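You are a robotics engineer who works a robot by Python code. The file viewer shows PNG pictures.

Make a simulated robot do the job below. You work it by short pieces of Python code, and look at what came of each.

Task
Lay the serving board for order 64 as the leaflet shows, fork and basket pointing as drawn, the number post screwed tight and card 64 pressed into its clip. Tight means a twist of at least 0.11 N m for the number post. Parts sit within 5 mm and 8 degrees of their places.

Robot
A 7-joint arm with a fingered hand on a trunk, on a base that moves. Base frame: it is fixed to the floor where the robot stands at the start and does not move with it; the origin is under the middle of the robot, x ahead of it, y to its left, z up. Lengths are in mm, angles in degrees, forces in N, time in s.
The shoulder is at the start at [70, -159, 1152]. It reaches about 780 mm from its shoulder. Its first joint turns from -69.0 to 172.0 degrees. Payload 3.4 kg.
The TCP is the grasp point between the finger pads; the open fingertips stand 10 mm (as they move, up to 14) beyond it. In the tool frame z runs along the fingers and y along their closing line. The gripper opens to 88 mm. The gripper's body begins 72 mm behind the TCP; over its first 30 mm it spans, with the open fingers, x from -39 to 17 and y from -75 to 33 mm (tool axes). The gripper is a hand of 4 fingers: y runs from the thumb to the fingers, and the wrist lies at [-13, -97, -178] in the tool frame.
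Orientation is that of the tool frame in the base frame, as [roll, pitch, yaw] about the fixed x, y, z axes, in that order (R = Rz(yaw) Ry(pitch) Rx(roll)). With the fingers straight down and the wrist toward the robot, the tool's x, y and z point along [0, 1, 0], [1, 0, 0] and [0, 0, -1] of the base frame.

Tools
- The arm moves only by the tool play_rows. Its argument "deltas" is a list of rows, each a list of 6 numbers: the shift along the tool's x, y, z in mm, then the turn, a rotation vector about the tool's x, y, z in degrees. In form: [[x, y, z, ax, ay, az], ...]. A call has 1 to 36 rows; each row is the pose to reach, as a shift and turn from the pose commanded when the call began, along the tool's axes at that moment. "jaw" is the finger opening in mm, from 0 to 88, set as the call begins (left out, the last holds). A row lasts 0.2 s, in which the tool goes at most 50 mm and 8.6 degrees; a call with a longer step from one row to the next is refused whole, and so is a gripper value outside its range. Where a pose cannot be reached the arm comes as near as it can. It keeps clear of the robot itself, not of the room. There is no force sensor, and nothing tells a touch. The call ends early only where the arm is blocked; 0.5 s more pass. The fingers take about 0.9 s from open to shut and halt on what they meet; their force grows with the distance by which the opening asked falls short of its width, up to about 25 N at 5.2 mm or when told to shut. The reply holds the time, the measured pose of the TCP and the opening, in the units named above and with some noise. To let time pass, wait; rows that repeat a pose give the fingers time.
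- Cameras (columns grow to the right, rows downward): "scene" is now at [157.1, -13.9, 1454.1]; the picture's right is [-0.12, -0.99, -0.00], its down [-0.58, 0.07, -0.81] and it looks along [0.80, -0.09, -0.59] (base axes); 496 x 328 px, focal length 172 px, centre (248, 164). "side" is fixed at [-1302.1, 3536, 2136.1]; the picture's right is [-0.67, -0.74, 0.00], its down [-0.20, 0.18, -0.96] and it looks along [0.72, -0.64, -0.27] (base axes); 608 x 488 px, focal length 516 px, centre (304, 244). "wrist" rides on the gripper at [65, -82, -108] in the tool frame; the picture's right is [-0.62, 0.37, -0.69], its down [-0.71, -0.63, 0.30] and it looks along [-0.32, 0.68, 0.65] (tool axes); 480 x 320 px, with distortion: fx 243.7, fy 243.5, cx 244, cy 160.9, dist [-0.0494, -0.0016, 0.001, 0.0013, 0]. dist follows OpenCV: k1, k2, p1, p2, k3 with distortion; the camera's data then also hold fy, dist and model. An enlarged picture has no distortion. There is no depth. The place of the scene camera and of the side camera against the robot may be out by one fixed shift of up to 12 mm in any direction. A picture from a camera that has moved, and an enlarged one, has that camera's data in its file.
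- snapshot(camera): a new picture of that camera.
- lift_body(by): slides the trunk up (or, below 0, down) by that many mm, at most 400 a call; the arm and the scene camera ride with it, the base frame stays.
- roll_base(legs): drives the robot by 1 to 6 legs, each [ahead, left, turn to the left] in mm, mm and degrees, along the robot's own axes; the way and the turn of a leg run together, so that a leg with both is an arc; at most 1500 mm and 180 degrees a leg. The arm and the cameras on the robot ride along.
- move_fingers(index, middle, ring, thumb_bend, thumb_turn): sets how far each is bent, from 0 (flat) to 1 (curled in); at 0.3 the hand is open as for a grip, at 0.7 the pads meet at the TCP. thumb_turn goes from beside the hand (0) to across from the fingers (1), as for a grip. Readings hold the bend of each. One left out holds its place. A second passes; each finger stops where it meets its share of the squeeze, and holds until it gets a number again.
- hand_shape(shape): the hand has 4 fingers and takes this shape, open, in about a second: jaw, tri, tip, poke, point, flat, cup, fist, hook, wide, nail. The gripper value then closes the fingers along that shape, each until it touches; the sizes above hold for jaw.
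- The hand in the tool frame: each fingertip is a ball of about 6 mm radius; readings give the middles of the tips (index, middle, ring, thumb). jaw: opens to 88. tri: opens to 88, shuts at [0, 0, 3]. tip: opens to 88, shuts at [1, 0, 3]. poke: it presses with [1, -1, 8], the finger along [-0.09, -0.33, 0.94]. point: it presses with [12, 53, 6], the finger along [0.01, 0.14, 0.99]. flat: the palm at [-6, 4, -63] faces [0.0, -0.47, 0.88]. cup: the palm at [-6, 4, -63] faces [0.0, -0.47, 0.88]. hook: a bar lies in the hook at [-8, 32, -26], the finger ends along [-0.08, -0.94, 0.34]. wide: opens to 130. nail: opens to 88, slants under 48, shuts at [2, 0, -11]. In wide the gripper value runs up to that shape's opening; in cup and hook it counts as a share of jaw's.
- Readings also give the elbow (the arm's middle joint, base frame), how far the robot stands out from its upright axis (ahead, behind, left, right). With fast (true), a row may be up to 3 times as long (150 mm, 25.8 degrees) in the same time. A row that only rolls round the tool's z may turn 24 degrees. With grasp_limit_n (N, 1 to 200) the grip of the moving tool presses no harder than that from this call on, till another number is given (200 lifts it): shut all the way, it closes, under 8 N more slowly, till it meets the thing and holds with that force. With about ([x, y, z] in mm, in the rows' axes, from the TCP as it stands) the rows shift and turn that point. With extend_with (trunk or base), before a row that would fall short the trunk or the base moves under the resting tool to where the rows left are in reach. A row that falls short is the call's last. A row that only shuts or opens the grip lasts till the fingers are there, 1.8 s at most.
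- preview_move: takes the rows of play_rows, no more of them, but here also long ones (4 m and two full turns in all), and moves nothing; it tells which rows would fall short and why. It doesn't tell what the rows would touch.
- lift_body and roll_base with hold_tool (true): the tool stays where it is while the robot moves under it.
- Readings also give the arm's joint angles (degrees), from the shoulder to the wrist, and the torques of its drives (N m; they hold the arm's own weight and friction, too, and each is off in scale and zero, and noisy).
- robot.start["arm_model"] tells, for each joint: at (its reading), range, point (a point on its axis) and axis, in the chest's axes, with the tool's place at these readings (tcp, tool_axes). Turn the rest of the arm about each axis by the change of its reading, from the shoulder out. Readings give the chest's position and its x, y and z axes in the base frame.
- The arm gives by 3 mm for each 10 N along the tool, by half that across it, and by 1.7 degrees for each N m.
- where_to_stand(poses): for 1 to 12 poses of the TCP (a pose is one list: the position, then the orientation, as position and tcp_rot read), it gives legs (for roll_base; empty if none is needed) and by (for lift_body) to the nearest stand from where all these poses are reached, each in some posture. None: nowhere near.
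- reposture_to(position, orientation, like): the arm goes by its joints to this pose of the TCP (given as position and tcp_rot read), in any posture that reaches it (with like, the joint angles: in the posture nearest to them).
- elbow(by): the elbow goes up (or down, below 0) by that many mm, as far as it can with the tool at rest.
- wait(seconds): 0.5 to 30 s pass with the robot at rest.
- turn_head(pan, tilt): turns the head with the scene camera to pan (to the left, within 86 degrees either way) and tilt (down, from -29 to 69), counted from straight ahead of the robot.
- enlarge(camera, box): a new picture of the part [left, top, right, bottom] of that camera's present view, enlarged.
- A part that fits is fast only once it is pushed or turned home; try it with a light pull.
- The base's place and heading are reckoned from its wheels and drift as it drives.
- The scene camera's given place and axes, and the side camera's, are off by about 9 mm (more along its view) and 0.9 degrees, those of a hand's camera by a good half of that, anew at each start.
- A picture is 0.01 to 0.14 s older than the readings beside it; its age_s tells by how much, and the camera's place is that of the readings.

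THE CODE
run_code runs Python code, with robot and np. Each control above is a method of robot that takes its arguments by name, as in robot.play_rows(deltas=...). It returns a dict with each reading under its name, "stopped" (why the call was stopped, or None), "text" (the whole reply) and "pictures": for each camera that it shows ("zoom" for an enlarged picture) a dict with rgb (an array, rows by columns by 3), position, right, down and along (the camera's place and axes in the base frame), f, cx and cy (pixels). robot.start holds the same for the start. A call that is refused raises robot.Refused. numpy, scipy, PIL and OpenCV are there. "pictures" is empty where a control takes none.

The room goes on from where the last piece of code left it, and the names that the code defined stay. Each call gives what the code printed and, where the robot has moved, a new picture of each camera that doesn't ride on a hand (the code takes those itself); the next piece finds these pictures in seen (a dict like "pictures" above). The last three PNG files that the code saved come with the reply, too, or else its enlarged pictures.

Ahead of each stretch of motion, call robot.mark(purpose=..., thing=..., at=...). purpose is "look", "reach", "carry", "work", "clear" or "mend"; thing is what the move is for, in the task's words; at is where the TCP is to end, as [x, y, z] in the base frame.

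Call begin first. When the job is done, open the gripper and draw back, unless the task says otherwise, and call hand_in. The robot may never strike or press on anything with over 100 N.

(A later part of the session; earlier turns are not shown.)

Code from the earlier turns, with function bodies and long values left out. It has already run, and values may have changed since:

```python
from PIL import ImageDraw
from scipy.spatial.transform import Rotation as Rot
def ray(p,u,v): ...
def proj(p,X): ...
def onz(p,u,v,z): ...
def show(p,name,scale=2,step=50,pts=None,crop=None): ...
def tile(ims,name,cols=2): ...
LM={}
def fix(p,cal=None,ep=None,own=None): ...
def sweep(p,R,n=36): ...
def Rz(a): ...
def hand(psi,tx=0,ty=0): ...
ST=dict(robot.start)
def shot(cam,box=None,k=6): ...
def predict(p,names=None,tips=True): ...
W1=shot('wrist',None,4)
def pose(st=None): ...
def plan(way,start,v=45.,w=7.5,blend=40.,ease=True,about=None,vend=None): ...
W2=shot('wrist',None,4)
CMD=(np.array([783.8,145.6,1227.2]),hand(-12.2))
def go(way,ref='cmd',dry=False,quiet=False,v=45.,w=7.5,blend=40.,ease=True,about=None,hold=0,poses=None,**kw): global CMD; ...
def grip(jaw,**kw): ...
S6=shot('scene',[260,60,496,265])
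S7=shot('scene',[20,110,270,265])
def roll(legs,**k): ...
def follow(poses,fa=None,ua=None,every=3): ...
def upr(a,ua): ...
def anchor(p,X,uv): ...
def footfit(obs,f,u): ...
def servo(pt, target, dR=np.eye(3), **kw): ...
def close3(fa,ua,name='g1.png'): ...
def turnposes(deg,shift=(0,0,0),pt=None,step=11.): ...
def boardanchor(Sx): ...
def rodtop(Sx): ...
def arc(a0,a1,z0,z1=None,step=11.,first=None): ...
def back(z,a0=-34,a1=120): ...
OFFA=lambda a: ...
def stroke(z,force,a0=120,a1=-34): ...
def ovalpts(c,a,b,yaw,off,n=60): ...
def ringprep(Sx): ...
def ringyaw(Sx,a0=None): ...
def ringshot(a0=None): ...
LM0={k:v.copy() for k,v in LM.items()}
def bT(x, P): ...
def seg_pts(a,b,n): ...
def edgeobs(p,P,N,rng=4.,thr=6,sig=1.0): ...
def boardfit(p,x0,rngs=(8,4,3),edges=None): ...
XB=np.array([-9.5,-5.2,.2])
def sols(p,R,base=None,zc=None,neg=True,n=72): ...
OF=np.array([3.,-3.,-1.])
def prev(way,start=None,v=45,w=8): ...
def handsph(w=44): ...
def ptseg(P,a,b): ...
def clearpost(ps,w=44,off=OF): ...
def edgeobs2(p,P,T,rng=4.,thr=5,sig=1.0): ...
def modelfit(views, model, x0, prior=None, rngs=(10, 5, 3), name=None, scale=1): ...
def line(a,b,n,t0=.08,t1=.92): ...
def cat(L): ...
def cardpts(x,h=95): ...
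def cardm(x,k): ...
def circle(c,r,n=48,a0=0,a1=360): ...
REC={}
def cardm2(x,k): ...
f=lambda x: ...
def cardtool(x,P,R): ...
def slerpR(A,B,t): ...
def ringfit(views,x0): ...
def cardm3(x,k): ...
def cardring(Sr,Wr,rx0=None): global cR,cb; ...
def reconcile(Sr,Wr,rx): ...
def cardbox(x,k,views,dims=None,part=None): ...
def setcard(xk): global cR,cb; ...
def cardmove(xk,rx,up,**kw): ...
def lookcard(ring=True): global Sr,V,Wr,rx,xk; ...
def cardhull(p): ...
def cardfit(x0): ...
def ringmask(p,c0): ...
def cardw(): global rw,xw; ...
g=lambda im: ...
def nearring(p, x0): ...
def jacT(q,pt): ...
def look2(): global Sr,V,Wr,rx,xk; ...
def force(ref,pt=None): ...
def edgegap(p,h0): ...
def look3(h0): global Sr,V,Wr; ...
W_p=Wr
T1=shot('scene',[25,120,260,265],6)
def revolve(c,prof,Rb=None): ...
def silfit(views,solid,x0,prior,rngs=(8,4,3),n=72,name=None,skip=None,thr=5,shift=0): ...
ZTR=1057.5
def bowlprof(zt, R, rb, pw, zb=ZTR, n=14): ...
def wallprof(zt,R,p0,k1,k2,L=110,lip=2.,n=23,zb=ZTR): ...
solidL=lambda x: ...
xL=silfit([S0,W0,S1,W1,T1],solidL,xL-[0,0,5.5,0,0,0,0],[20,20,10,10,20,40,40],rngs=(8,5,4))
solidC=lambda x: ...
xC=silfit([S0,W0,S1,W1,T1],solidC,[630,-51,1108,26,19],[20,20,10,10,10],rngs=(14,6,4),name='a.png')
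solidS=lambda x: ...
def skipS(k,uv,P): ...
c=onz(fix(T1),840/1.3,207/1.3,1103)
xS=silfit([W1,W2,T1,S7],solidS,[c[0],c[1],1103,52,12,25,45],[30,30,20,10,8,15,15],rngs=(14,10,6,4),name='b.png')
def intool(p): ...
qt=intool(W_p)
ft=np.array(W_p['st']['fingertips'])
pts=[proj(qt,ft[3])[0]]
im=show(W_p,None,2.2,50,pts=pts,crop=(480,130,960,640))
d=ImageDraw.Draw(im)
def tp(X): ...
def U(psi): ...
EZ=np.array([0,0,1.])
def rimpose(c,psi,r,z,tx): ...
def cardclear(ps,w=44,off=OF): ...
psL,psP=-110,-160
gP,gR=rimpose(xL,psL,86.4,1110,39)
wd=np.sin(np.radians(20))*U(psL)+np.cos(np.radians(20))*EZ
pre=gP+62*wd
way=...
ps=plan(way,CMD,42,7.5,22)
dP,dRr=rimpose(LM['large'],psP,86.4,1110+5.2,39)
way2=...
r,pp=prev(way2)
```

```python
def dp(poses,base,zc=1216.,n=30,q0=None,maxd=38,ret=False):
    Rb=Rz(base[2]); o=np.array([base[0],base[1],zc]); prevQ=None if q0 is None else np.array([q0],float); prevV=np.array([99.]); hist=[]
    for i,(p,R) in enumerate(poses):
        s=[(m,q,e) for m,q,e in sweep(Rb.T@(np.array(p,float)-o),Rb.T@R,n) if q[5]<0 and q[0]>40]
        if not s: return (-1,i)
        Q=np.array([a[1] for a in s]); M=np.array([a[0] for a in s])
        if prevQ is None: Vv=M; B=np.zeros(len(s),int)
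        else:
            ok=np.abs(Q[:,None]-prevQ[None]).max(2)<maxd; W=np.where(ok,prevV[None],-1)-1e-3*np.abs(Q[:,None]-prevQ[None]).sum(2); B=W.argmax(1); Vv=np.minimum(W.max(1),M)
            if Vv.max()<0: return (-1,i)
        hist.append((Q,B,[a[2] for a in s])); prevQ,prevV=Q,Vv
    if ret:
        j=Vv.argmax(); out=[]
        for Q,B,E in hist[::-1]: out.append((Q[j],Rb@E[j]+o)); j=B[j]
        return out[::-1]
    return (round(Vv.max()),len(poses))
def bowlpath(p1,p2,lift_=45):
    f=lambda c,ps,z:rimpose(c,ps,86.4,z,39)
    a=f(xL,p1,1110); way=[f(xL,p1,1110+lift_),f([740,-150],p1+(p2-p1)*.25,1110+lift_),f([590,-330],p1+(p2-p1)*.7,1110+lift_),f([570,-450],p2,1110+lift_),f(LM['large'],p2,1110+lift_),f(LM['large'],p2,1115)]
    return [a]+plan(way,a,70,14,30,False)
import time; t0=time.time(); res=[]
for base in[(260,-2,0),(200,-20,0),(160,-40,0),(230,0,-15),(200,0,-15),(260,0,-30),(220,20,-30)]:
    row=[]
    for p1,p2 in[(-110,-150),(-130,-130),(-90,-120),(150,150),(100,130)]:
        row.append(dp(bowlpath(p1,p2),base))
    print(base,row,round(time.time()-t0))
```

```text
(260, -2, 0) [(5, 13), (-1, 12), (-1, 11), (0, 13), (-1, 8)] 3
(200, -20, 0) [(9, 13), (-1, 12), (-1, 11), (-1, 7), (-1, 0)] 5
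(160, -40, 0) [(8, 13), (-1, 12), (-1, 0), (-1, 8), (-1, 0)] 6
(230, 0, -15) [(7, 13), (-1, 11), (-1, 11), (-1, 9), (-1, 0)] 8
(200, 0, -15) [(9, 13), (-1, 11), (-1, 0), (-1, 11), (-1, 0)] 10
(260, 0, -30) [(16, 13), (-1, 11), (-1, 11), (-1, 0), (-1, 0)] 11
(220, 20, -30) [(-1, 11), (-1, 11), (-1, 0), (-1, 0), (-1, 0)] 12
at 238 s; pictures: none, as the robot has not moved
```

```python
def cuppath(p1,p2=-22,ty=-8):
    a=(np.r_[xC[:2],1098.],hand(p1)); c=LM['cup']
    way=[(a[0]+[0,0,40],a[1]),(np.array([625,-300,1140.]),hand((p1+p2)/2,0,ty/2)),(np.r_[c[:2],1140],hand(p2,0,ty)),(np.r_[c[:2],1103],hand(p2,0,ty))]
    return [a]+plan(way,a,80,16,30,False)
t0=time.time()
for th in(-15,-30,-42):
  for x in(220,260,300):
    for y in(-90,-30,30):
        base=(x,y,th); b=max((dp(bowlpath(p1,p2),base,n=24)[0],p1,p2) for p1,p2 in[(-110,-150),(-130,-170),(-100,-135)])
        if b[0]>5:
            c=max((dp(cuppath(p1),base,n=24)[0],p1) for p1 in(-22,-70,-110)); print(base,b,c)
print(time.time()-t0)
```

```text
(220, -30, -15) (8, -100, -135) (17, -22)
(260, 30, -15) (6, -110, -150) (14, -70)
(220, 30, -30) (8, -130, -170) (27, -22)
(260, -30, -30) (12, -110, -150) (18, -22)
(300, -90, -30) (8, -100, -135) (9, -22)
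(300, -30, -30) (10, -100, -135) (10, -70)
(300, 30, -30) (7, -110, -150) (15, -70)
(260, 30, -42) (7, -130, -170) (24, -22)
(300, 30, -42) (9, -130, -170) (16, -22)
21.58151936531067
at 238 s; pictures: none, as the robot has not moved
```

```python
for base in[(260,-2,-30),(260,-15,-25)]:
  for p1,p2 in[(-110,-150),(-110,-170),(-120,-160),(-100,-160)]:
    print(base,p1,p2,dp(bowlpath(p1,p2),base,n=48))
pp=bowlpath(-110,-160)
for (q,e),(p,R) in zip(dp(pp,(260,-2,-30),n=48,ret=True),pp): print(p.round(),q.round(),e.round())
for b in[(260,-2,-30)]:
    for p,R in[pp[0],pp[6],pp[-1]]:
        print(p.round()); 
        for m,q,e,J in sols(p,R,b,1216,n=18): print('    ',round(m),q.round(),e.round())
```

```text
(260, -2, -30) -110 -150 (17, 13)
(260, -2, -30) -110 -170 (5, 12)
(260, -2, -30) -120 -160 (12, 12)
(260, -2, -30) -100 -160 (13, 13)
(260, -15, -25) -110 -150 (9, 13)
(260, -15, -25) -110 -170 (-1, 7)
(260, -15, -25) -120 -160 (6, 12)
(260, -15, -25) -100 -160 (6, 13)
[ 773.  -72. 1112.] [102.  -6.  92.  61. -79. -94. 148.] [ 503. -259. 1275.]
[ 761.  -94. 1157.] [110.  -2.  88.  64. -70. -95. 148.] [ 487. -273. 1311.]
[ 729. -155. 1157.] [114.  12.  83.  78. -66. -92. 152.] [ 448. -328. 1328.]
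[ 695. -216. 1157.] [120.  24.  76.  88. -62. -88. 153.] [ 401. -368. 1343.]
[ 647. -265. 1157.] [129.  35.  66.  99. -58. -84. 155.] [ 341. -393. 1361.]
[ 595. -311. 1157.] [142.  45.  52. 108. -55. -81. 154.] [ 277. -403. 1376.]
[ 543. -358. 1157.] [153.  56.  42. 114. -58. -85. 155.] [ 216. -414. 1360.]
[ 507. -414. 1157.] [151.  69.  46. 113. -66. -95. 157.] [ 179. -431. 1311.]
[ 490. -481. 1157.] [ 147.   74.   50.  103.  -72. -100.  155.] [ 170. -435. 1289.]
[ 493. -550. 1157.] [ 139.   70.   53.   87.  -74. -100.  143.] [ 191. -439. 1293.]
[ 500. -620. 1157.] [132.  61.  51.  63. -71. -97. 127.] [ 235. -439. 1307.]
[ 503. -649. 1117.] [124.  58.  51.  54. -69. -92. 121.] [ 256. -443. 1294.]
[ 773.  -72. 1112.]
     9 [128. -14.  51.  61. -31. -73. 133.] [ 479. -205. 1364.]
     14 [119.  -9.  66.  61. -50. -80. 141.] [ 488. -235. 1337.]
     17 [109.  -6.  82.  61. -68. -89. 146.] [ 498. -254. 1300.]
     17 [ 98.  -6.  98.  61. -85. -98. 149.] [ 506. -259. 1259.]
     7 [  88.   -9.  114.   61. -103. -108.  148.] [ 512. -249. 1219.]
     1 [135. -22.  36.  61. -10. -70. 124.] [ 470. -166. 1380.]
[ 543. -358. 1157.]
     6 [164.  45.  26. 114. -48. -75. 147.] [ 218. -379. 1407.]
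     15 [ -33.  121. -130.  114.  -61.  -88.  157.] [ 218. -423. 1343.]
     15 [147.  59.  50. 114. -61. -88. 157.] [ 218. -423. 1343.]
     8 [ 112.   65.   91.  114.  -72. -103.  164.] [ 237. -449. 1272.]
     2 [166. -21. -22. 114.  30. -63.  79.] [ 365. -138. 1467.]
[ 503. -649. 1117.]
     4 [ -62.  120. -117.   54.  -76.  -95.  122.] [ 255. -447. 1280.]
     20 [118.  60.  63.  54. -76. -95. 122.] [ 255. -447. 1280.]
     11 [  99.   62.   97.   54.  -94. -104.  122.] [ 258. -453. 1245.]
     3 [  82.   58.  130.   54. -112. -112.  120.] [ 273. -453. 1211.]
     2 [  87.   11. -120.   54.  113. -113.   71.] [ 438. -375. 1216.]
     11 [  96.    7. -103.   54.   95. -104.   68.] [ 445. -364. 1250.]
     20 [105.   7. -87.  54.  77. -95.  69.] [ 442. -359. 1286.]
     28 [114.   8. -70.  54.  59. -87.  72.] [ 427. -358. 1319.]
     35 [122.  13. -54.  54.  40. -80.  78.] [ 403. -364. 1346.]
     39 [129.  19. -38.  54.  21. -76.  86.] [ 372. -375. 1363.]
     36 [134.  27. -22.  54.   1. -74.  95.] [ 339. -389. 1368.]
     33 [137.  36.  -6.  54. -20. -76. 104.] [ 307. -405. 1361.]
     33 [137.  46.  12.  54. -39. -80. 112.] [ 281. -422. 1343.]
     1 [ -49.  126. -146.   54.  -58.  -87.  118.] [ 262. -436. 1314.]
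     28 [131.  54.  34.  54. -58. -87. 118.] [ 262. -436. 1314.]
at 238 s; pictures: none, as the robot has not moved
```

```python
psL=-102
gP,gR=rimpose(xL,psL,86.4,1110,39); wd=np.sin(np.radians(20))*U(psL)+np.cos(np.radians(20))*EZ
pre=gP+66*wd
way=[(CMD[0]+[0,0,50],slerpR(CMD[1],hand(-80),.7)),(np.array([722,-350,1398.]),hand(-82,6)),(np.array([755,-175,1285.]),hand(-96,30)),(pre-OF,gR)]
ps=plan(way,CMD,40,7.5,20); print(cardclear(ps,36)); r=go(None,poses=ps+plan([(gP-OF,gR)],ps[-1]),dry=True); assert 'every row' in r['text']
robot.mark(purpose='reach',thing='large bowl',at=gP.round().tolist())
go(None,poses=ps,jaw=44)
Wb=shot('wrist',k=3); Sb=shot('scene',[130,100,290,230],6); Sc=shot('scene',[330,40,430,135],6)
PL=solidL(xL)[-240:][::4]
show(Wb,'a.png',1,100,pts=np.vstack([proj(fix(Wb),PL),list(predict(Wb).values())]))
tile([show(Sb,None,1,0,pts=proj(fix(Sb),PL)),show(Sc,None,1.3,0)],'b.png',2)
```

```text
[16, 16, 18, 42, 55, 75, 100, 128, 156, 180, 199, 219, 236, 241]
16 rows; every row is in reach
fingertips at the last pose, as now bent (base frame): [[789.0, -94.0, 1095.0], [775.0, -91.0, 1095.0], [760.0, -96.0, 1153.0], [790.0, -55.0, 1126.0]]
{'time': 240.9, 'position': [780.2, -99.1, 1174.8], 'tcp_rot': [-140.9, -0.2, -12.1], 'width': 42.8, 'bend': [0.5, 0.5, 0.95, 0.51, 1.0], 'fingertips': [[6.8, 27.7, 2.9], [-7.1, 28.4, 2.9], [-21.3, -6.3, -47.3], [0.0, -29.0, 3.3]], 'joint angles': [138.7, 31.4, 46.6, 85.8, -47.7, -81.3, 138.0], 'joint torques': [7.96, -2.06, 4.94, -2.47, 0.06, 0.12, -0.1], 'elbow': [512.4, -283.0, 1392.8], 'chest position': [259.8, -2.2, 1217.5], 'robot x, y, heading': [260.2, -1.7, 0.2]}
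meas-cmd [ 2.87 -4.44 -0.55] [ 0.06 -0.22 -0.1 ]
at 241 s; pictures: scene, side, a.png, b.png
```

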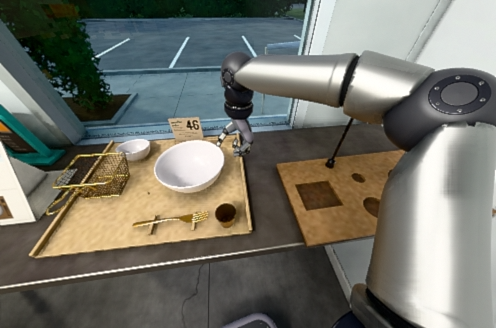

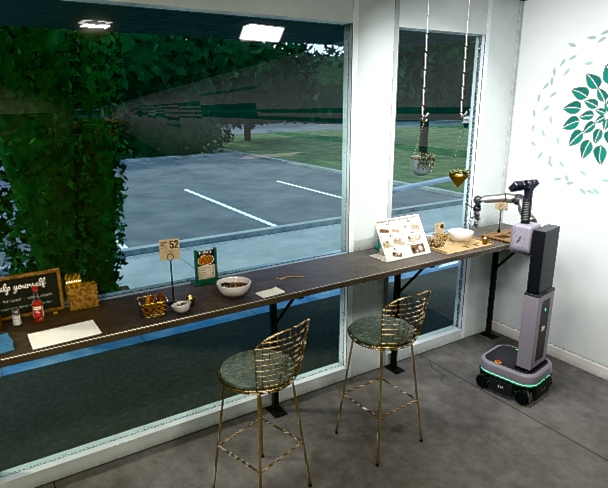

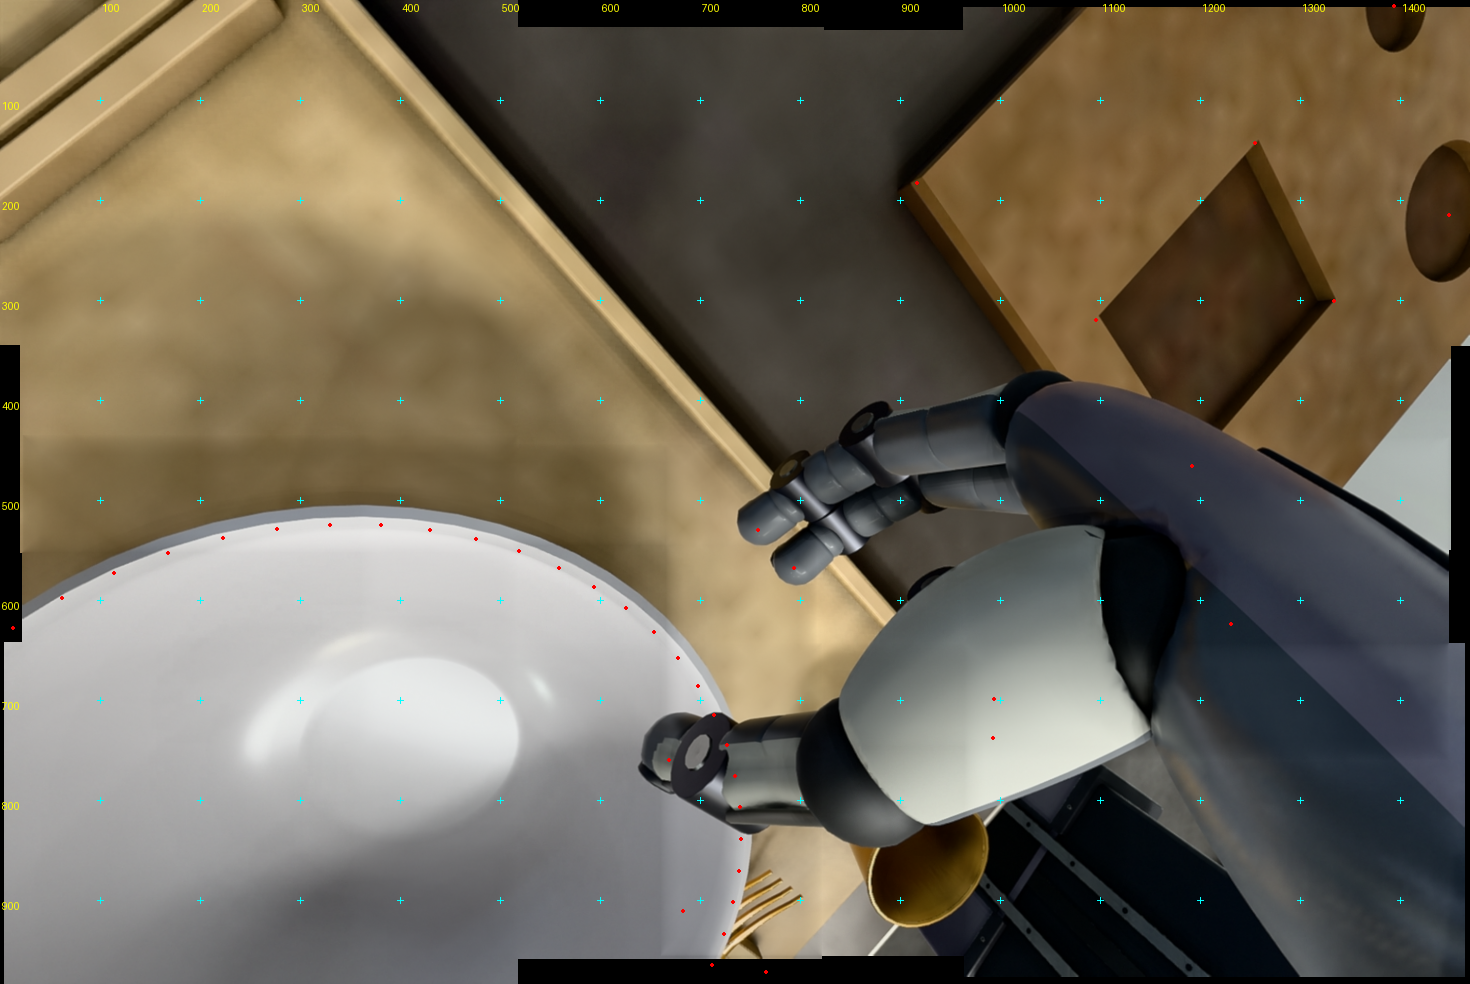

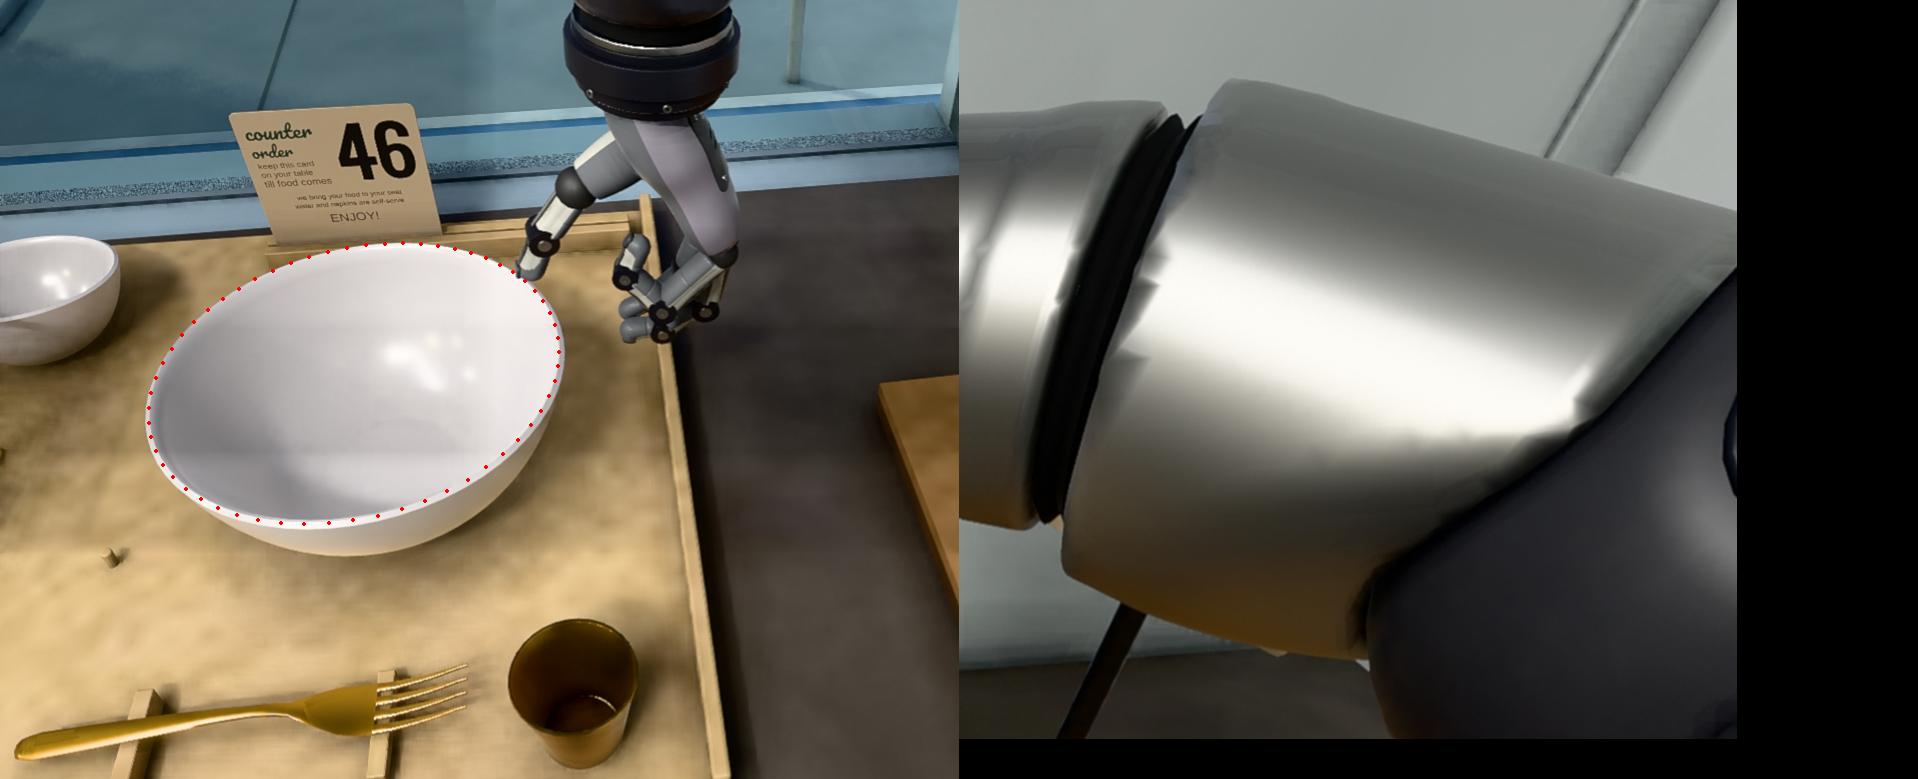

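```python
qt=intool(Sb)
def onx(q,u,v,x):
    o_,d=ray(q,u,v); return o_+d*(x-o_[0])/d[0]
for n,(u,v,x) in dict(ringDIP=(626,275,-28),ringPIP=(663,313,-29),midDIP=(662,335,-14),midPIP=(707,311,-15),thDIP=(544,245,-7),thMCP=(570,187,0),ringtip=(637,245,-21),midtip=(630,329,-7),thtip=(529,268,0)).items(): print(n,onx(qt,u,v,x))
prof=np.array(wallprof(*xL[2:7])); 
W3=[np.r_[xL[:2],z]+r*U(psL) for r,z in prof[14:]]; print([(gR.T@(w-gP))[1:].round(1).tolist() for w in W3])
xLw=silfit([Wb],lambda x:solidL(np.r_[x[:2],xL[2:]]),xL[:2],[20,20],rngs=(25,10,5),skip=lambda k,uv,P:uv[0]>690)
xLs=silfit([Sb],lambda x:solidL(np.r_[x[:2],xL[2:]]),xL[:2],[20,20],rngs=(8,5))
show(Sb,'a.png',4,0,crop=(480,130,780,380),pts=proj(qt,np.array(ST['fingertips'])))
```

```text
ringDIP [-28.    -5.94 -36.93]
ringPIP [-29.    19.68 -29.45]
midDIP [-14.    36.53  -8.36]
midPIP [-15.    44.   -32.73]
thDIP [ -7.   -34.45 -16.76]
thMCP [  0.   -39.44 -44.41]
ringtip [-21.    -8.15 -48.37]
midtip [-7.   25.83  2.  ]
thtip [  0.   -30.03   2.66]
[[4.3, 13.0], [3.4, 8.1], [2.2, 3.3], [0.9, -1.6], [-0.6, -6.3], [-2.3, -11.0], [-4.0, -15.7], [-5.9, -20.3], [-7.9, -24.9], [-8.7, -25.5], [-9.7, -25.7], [-10.8, -25.2]]
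fit [802.12  10.83] 
 sd [0.13 0.08] n [17] med 0.35
fit [803.41  10.7 ] 
 sd [0.09 0.08] n [72] med 0.28
at 241 s; pictures: a.png
```

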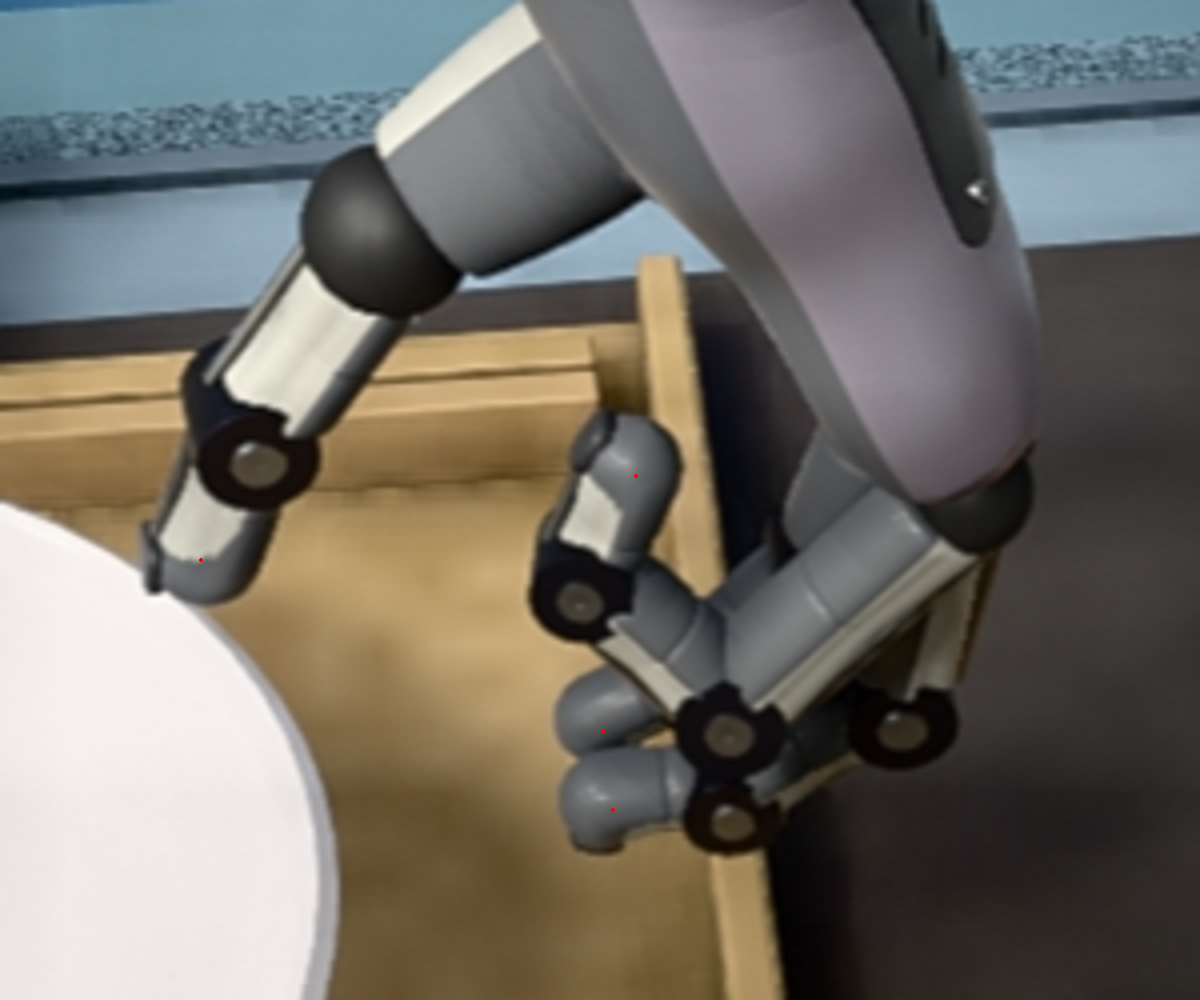

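```python
off=np.array([2.9,-4.,-.7])
go([(gP-off,gR)],v=24)
print('miss',pose()[0]-gP)
Sb1=shot('scene',[130,100,290,230],6)
grip(0,grasp_limit_n=200); tq_g=np.array(ST['joint torques'])
Sb2=shot('scene',[130,100,290,230],6); Wb2=shot('wrist',k=2)
tile([show(Sb1,None,1,0),show(Sb2,None,1,0)],'a.png',2); show(Wb2,'b.png',1,0)
```

```text
{'time': 242.3, 'position': [786.0, -73.6, 1112.4], 'tcp_rot': [-140.9, -0.2, -12.0], 'width': 42.8, 'bend': [0.5, 0.5, 0.95, 0.51, 1.0], 'fingertips': [[6.8, 27.7, 2.9], [-7.1, 28.4, 2.9], [-21.3, -6.3, -47.3], [0.0, -29.0, 3.3]], 'joint angles': [132.8, 28.7, 45.4, 89.2, -50.2, -72.3, 141.9], 'joint torques': [8.77, -2.33, 4.79, -2.21, 0.05, 0.11, 0.01], 'elbow': [529.2, -271.5, 1374.5], 'chest position': [260.9, -0.5, 1215.1], 'robot x, y, heading': [260.2, -1.7, 0.2]}
meas-cmd [ 3.87 -2.02 -0.63] [ 0.06 -0.22 -0.  ]
miss [0.97 1.98 0.07]
{'time': 244.5, 'position': [785.3, -74.3, 1111.5], 'tcp_rot': [-141.2, -0.1, -12.0], 'width': 0.8, 'bend': [0.7, 0.67, 0.97, 0.71, 1.0], 'fingertips': [[8.8, 5.6, 2.9], [-3.9, 8.4, 3.1], [-20.5, -6.0, -49.3], [1.3, -4.3, 1.1]], 'joint angles': [132.8, 28.4, 45.3, 89.0, -50.2, -72.5, 141.9], 'joint torques': [9.48, -1.59, 5.46, -3.36, 0.05, 0.27, -0.04], 'elbow': [531.6, -273.7, 1371.9], 'chest position': [260.8, -0.2, 1215.0], 'robot x, y, heading': [260.2, -1.7, 0.2]}
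meas-cmd [ 3.17 -2.72 -1.53] [-0.22 -0.06 -0.  ]
at 245 s; pictures: scene, side, a.png, b.png
```

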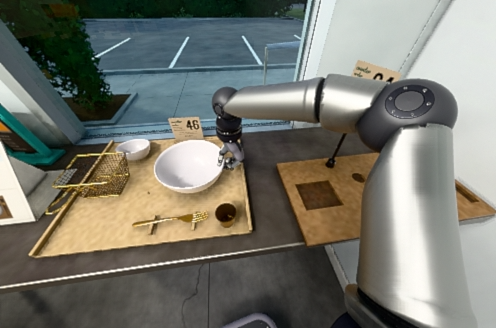

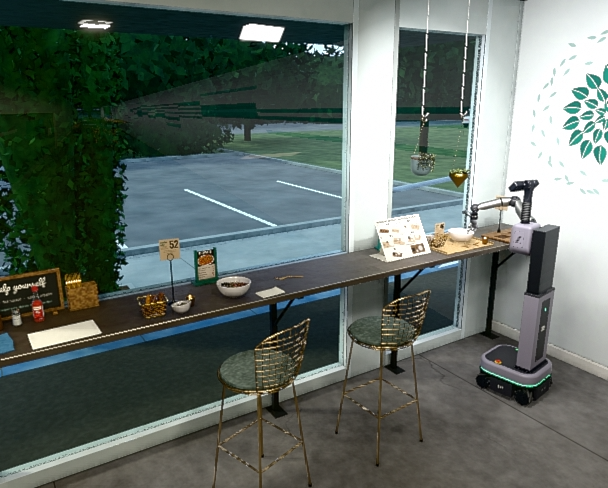

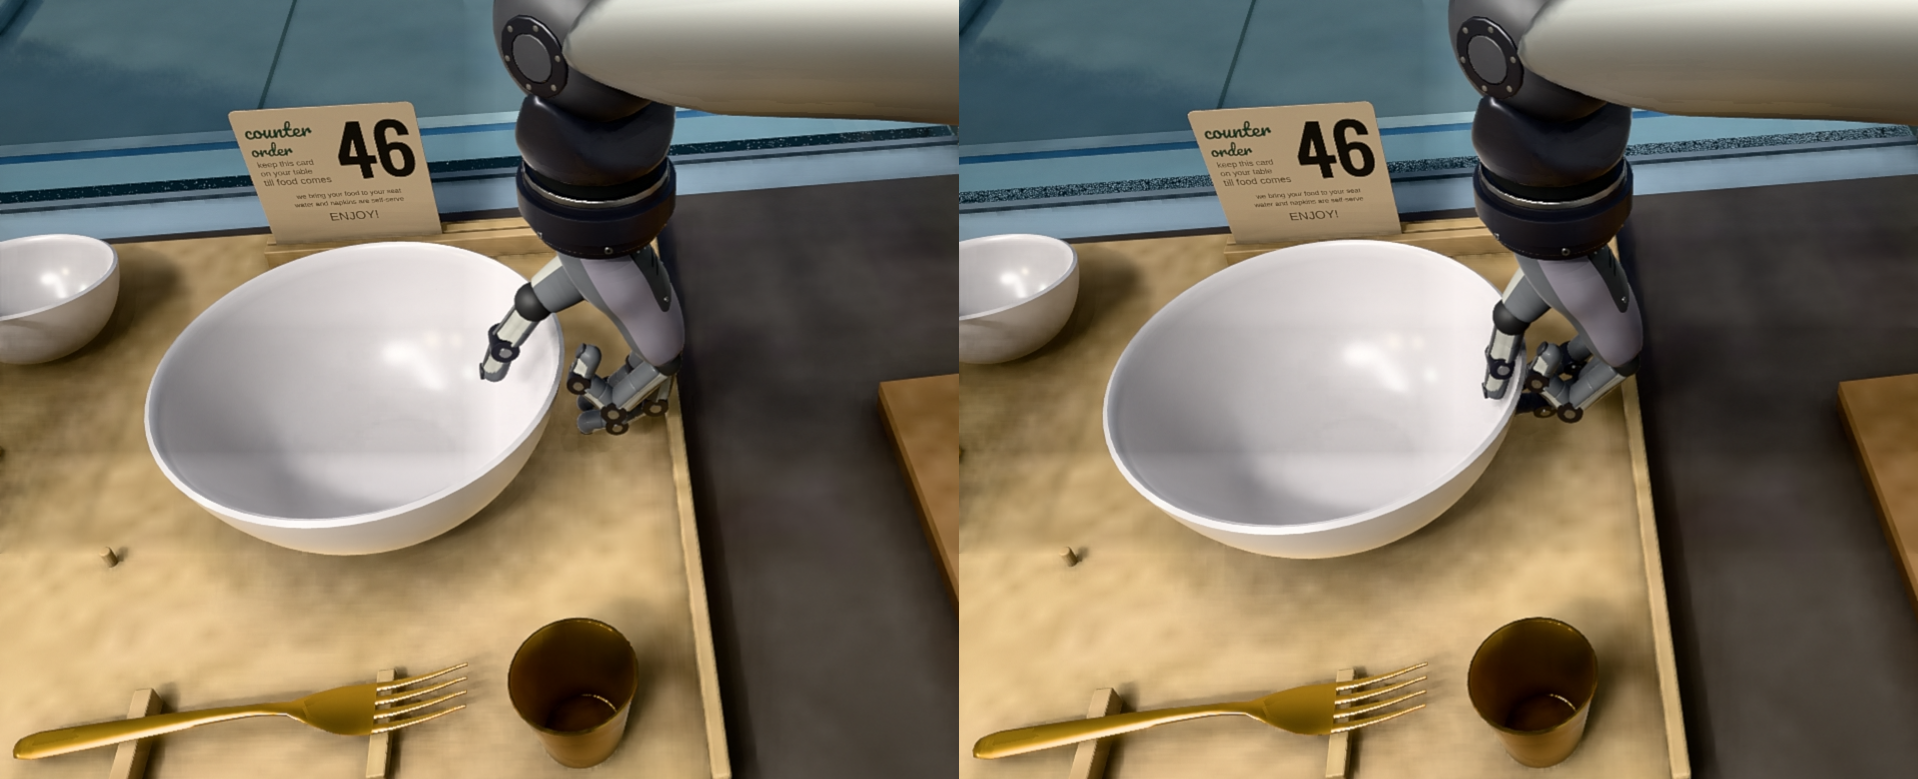

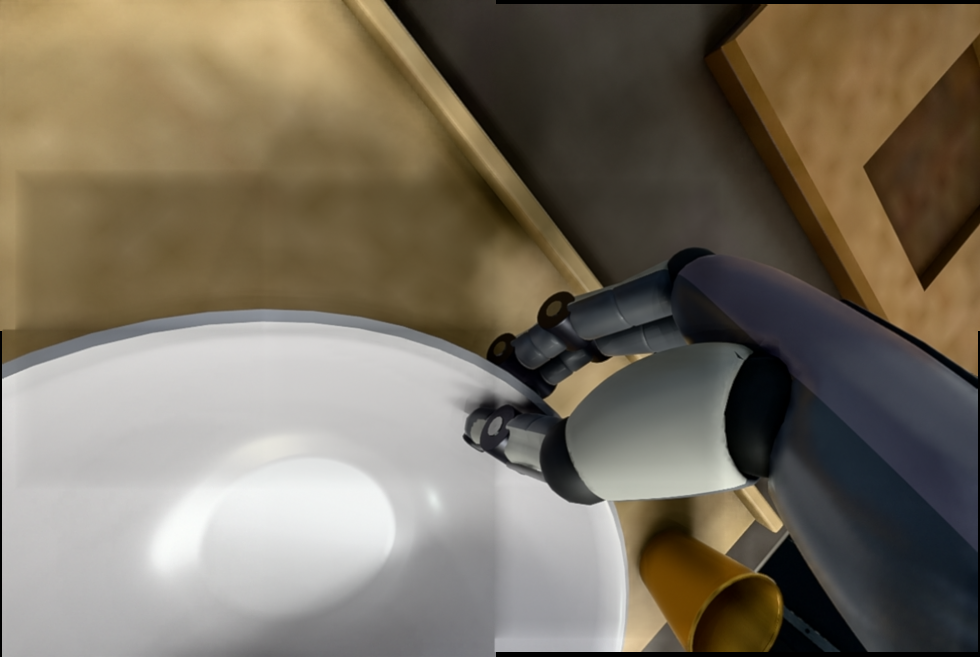

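```python
robot.mark(purpose='carry',thing='large bowl',at=[510,-662,1117])
go([(CMD[0]+[0,0,26],CMD[1])],v=10)
PROFL=[(r,z-ZTR) for r,z in wallprof(*xL[2:7])]
def tiltR(a,b): return Rot.from_rotvec(np.radians([a,b,0])).as_matrix()
solidL6=lambda x:revolve(x[:3],PROFL,tiltR(x[3],x[4]))
Sb3=shot('scene',[130,100,290,230],6); Wb3=shot('wrist',k=2)
tile([show(Sb2,None,1,0),show(Sb3,None,1,0)],'a.png',2); show(Wb3,'b.png',1,0); print('force',force(tq_g,np.zeros(3)))
```

```text
{'time': 246.0, 'position': [788.1, -73.9, 1137.7], 'tcp_rot': [-141.3, -0.1, -12.1], 'width': 1.3, 'bend': [0.69, 0.69, 1.0, 0.71, 1.0], 'fingertips': [[9.1, 7.4, 3.4], [-8.5, 8.6, 3.2], [-21.2, -3.8, -54.4], [-0.1, -3.1, 2.7]], 'joint angles': [135.1, 27.8, 45.9, 86.9, -48.1, -75.9, 140.7], 'joint torques': [10.58, -0.93, 6.46, -3.74, 0.43, 0.47, -0.1], 'elbow': [524.1, -269.7, 1385.8], 'chest position': [260.5, -0.6, 1215.3], 'robot x, y, heading': [260.2, -1.7, 0.2]}
meas-cmd [ 5.97 -2.32 -1.33] [-0.31 -0.04 -0.1 ]
force [-0.67  1.56  2.75]
at 246 s; pictures: scene, side, a.png, b.png
```

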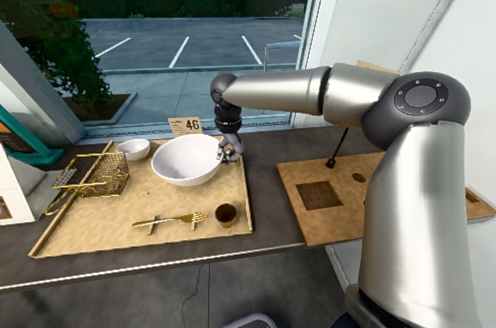

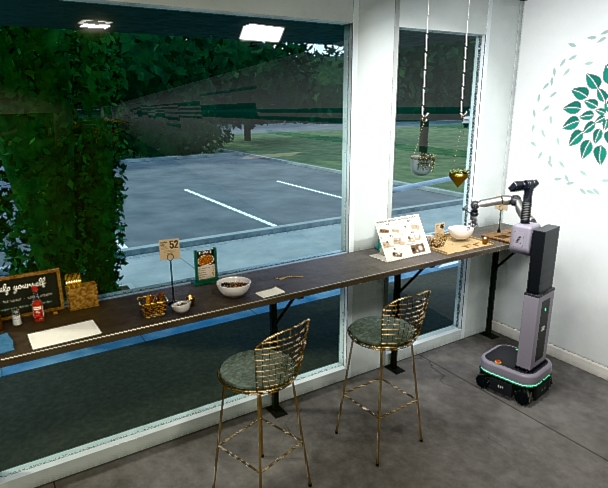

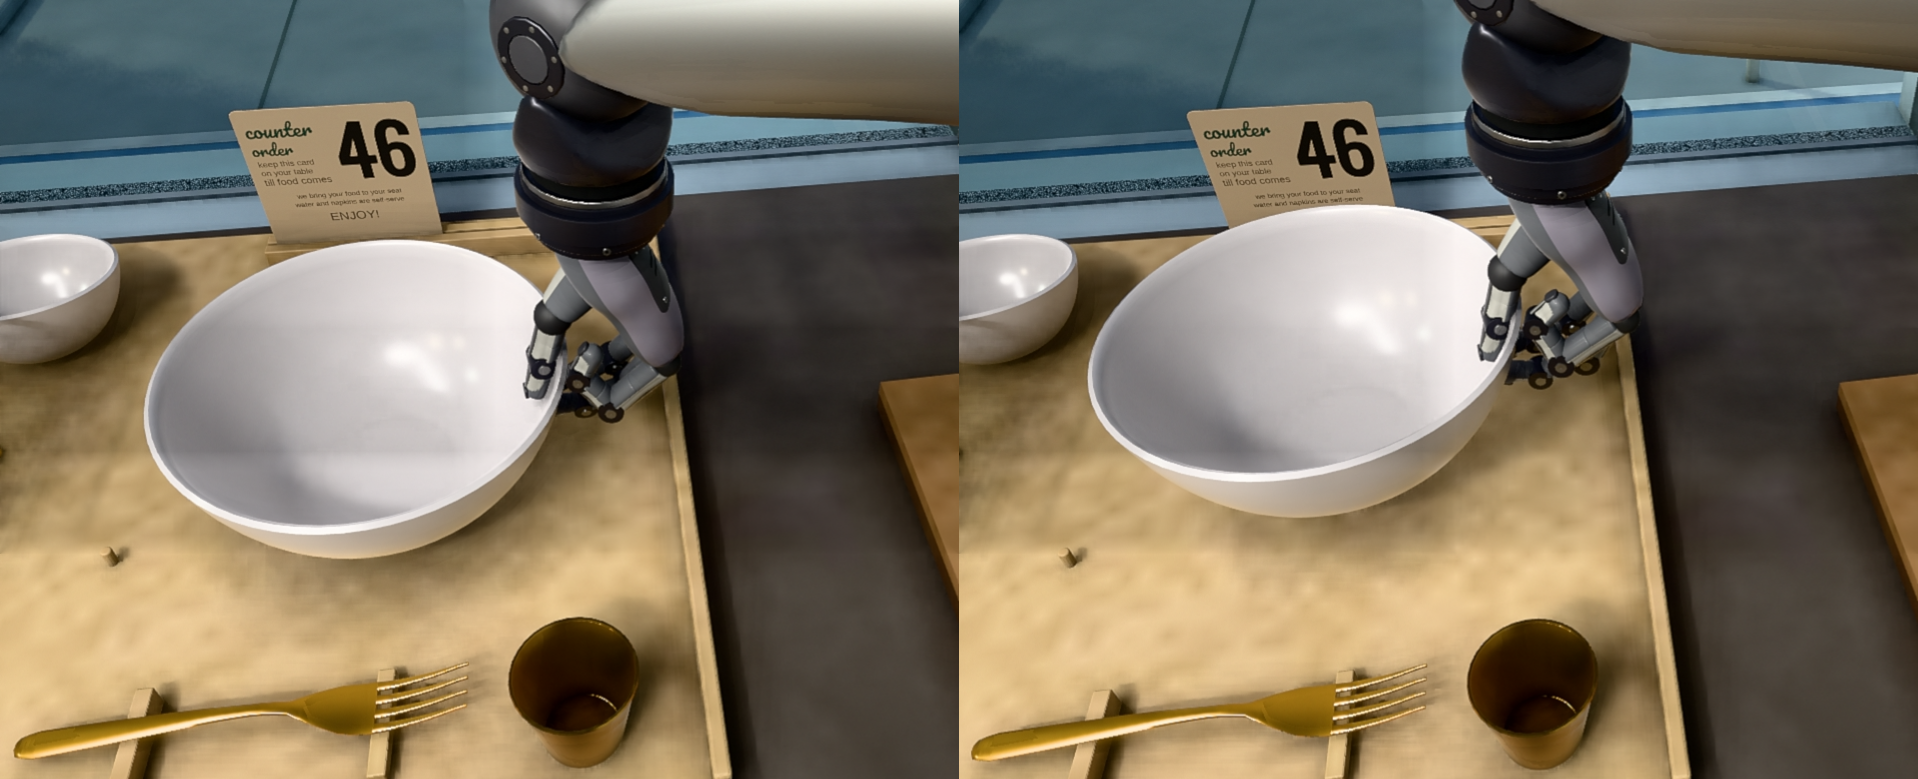

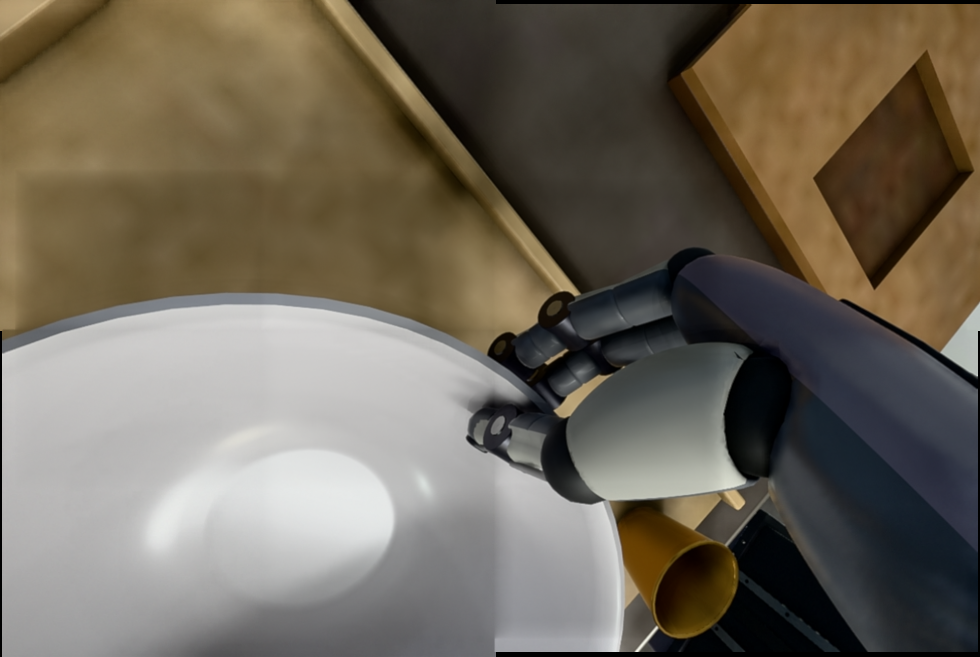

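```python
def armspheres(st,w=None):
    P,R=pose(st); S=handsph(st['width'] if w is None else w); C=S[:,:3]@R.T+P; rr=list(S[:,3]); e=np.array(st['elbow']); wr=P+R@[-13,-97,-178]
    b=st['robot x, y, heading']; sh=np.array(st['chest position'])+Rz(b[2])@[70,-159,0]; L=[C]
    for a,c,r in[(wr,e,48),(e,sh,58)]:
        L.append(a+(c-a)*np.linspace(0,1,9)[:,None]); rr+=[r]*9
    return np.vstack(L),np.array(rr)
def occl(views,extra=2.):
    SS=[armspheres(p['st']) for p in views]; O=[fix(p)['position'] for p in views]
    def skip(k,uv,X):
        C,r=SS[k]; d=X-O[k]; L=np.linalg.norm(d); d=d/L; t=(C-O[k])@d; m=(t>45)&(t<L+60)
        return bool((np.linalg.norm(C-O[k]-t[:,None]*d,axis=1)<r+extra)[m].any())
    return skip
def inhand(x):
    P,R=pose(); return R.T@(x[:3]-P),R.T@tiltR(x[3],x[4])[:,2]
V2=[Sb3,Wb3]
xh=silfit(V2,solidL6,[806,11,1081,0,0],[20,20,20,9,9],rngs=(20,10,5,4),skip=occl(V2),name='a.png')
xh1=silfit([Sb3],solidL6,xh,[20,20,20,9,9],rngs=(5,4),skip=occl([Sb3]))
bt,bu=inhand(xh); print(bt,bu)
```

```text
fit [ 802.98    8.38 1082.6    -1.17    1.34] 
 sd [0.46 0.22 0.41 0.12 0.26] n [47, 11] med 0.53
fit [ 803.5     8.19 1082.44   -0.02    1.69] 
 sd [0.7  0.25 0.54 0.12 0.19] n [58] med 0.1
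[ -2.8  -30.77  95.25] [ 0.02 -0.64 -0.76]
at 246 s; pictures: a.png
```

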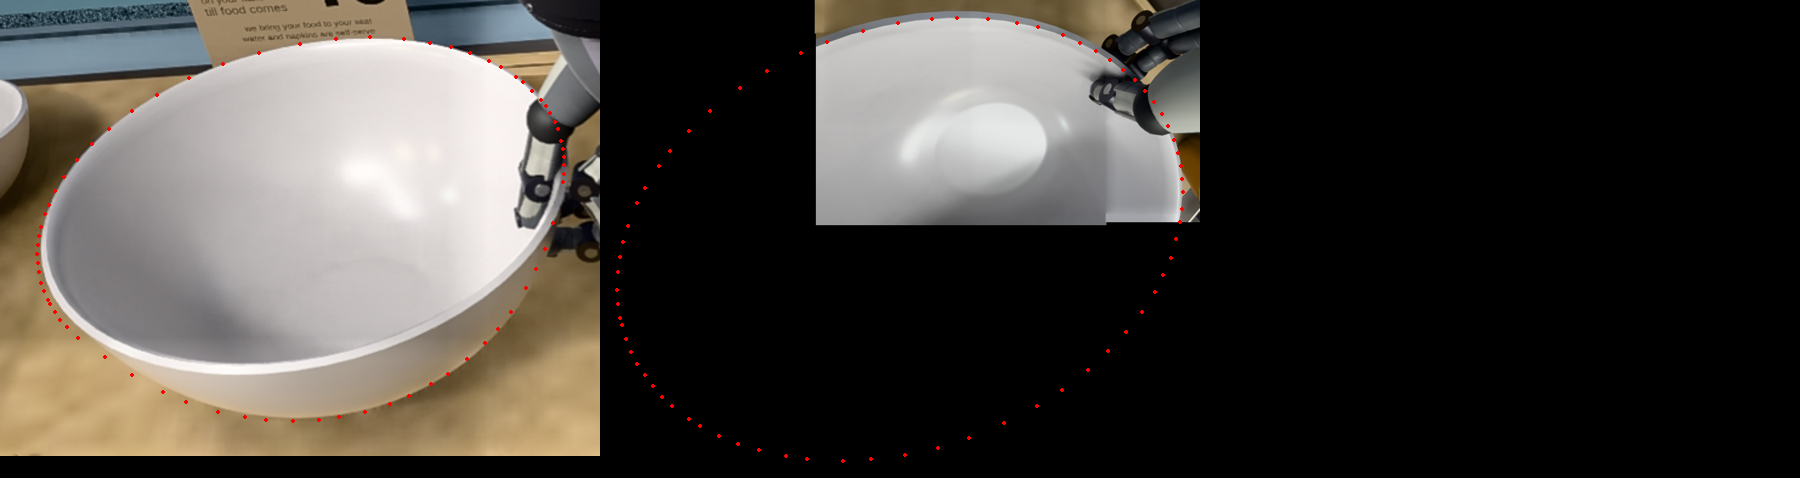

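```python
bt,bu=inhand(xh1)
go([(CMD[0]+[-8,0,16],CMD[1]),(CMD[0]+[-38,0,24],CMD[1])],v=20)
roll([[0,0,-30]])
P,R=pose(); print('bowl bottom',P+R@bt,'cmd diff',P-CMD[0])
S9=shot('scene',k=3); show(S9,'a.png',1.2,100,pts=list(predict(S9).values()))
```

```text
{'time': 248.2, 'position': [747.9, -73.0, 1162.4], 'tcp_rot': [-141.0, 0.2, -12.1], 'width': 1.1, 'bend': [0.67, 0.7, 1.0, 0.7, 1.0], 'fingertips': [[5.7, 9.1, 2.7], [-7.0, 5.6, 3.2], [-21.6, -3.4, -54.9], [2.9, -2.9, 2.5]], 'joint angles': [142.1, 31.8, 46.5, 95.9, -47.0, -77.4, 144.9], 'joint torques': [10.07, -0.72, 6.12, -3.83, 0.05, 0.59, 0.0], 'elbow': [498.5, -289.9, 1402.2], 'chest position': [260.3, -0.6, 1215.4], 'robot x, y, heading': [260.2, -1.7, 0.2]}
meas-cmd [ 3.77 -1.42 -0.63] [ 0.04  0.2  -0.1 ]
{'time': 250.2, 'position': [641.9, -311.5, 1163.2], 'tcp_rot': [-140.7, 0.0, -42.7], 'width': 1.1, 'bend': [0.68, 0.7, 1.0, 0.7, 1.0], 'fingertips': [[5.7, 9.1, 2.7], [-7.0, 5.6, 3.2], [-21.6, -3.4, -54.9], [0.9, -4.2, 1.2]], 'joint angles': [142.1, 32.0, 46.4, 96.2, -47.1, -77.1, 145.0], 'joint torques': [9.66, -0.5, 6.18, -3.87, 0.08, 0.53, -0.1], 'elbow': [317.5, -370.4, 1402.2], 'chest position': [260.6, -1.5, 1216.0], 'robot x, y, heading': [257.4, 1.8, -30.3]}
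bowl bottom [ 697.26 -248.2  1108.82] cmd diff [ 2.53 -3.14 -0.62]
at 250 s; pictures: scene, side, a.png
```

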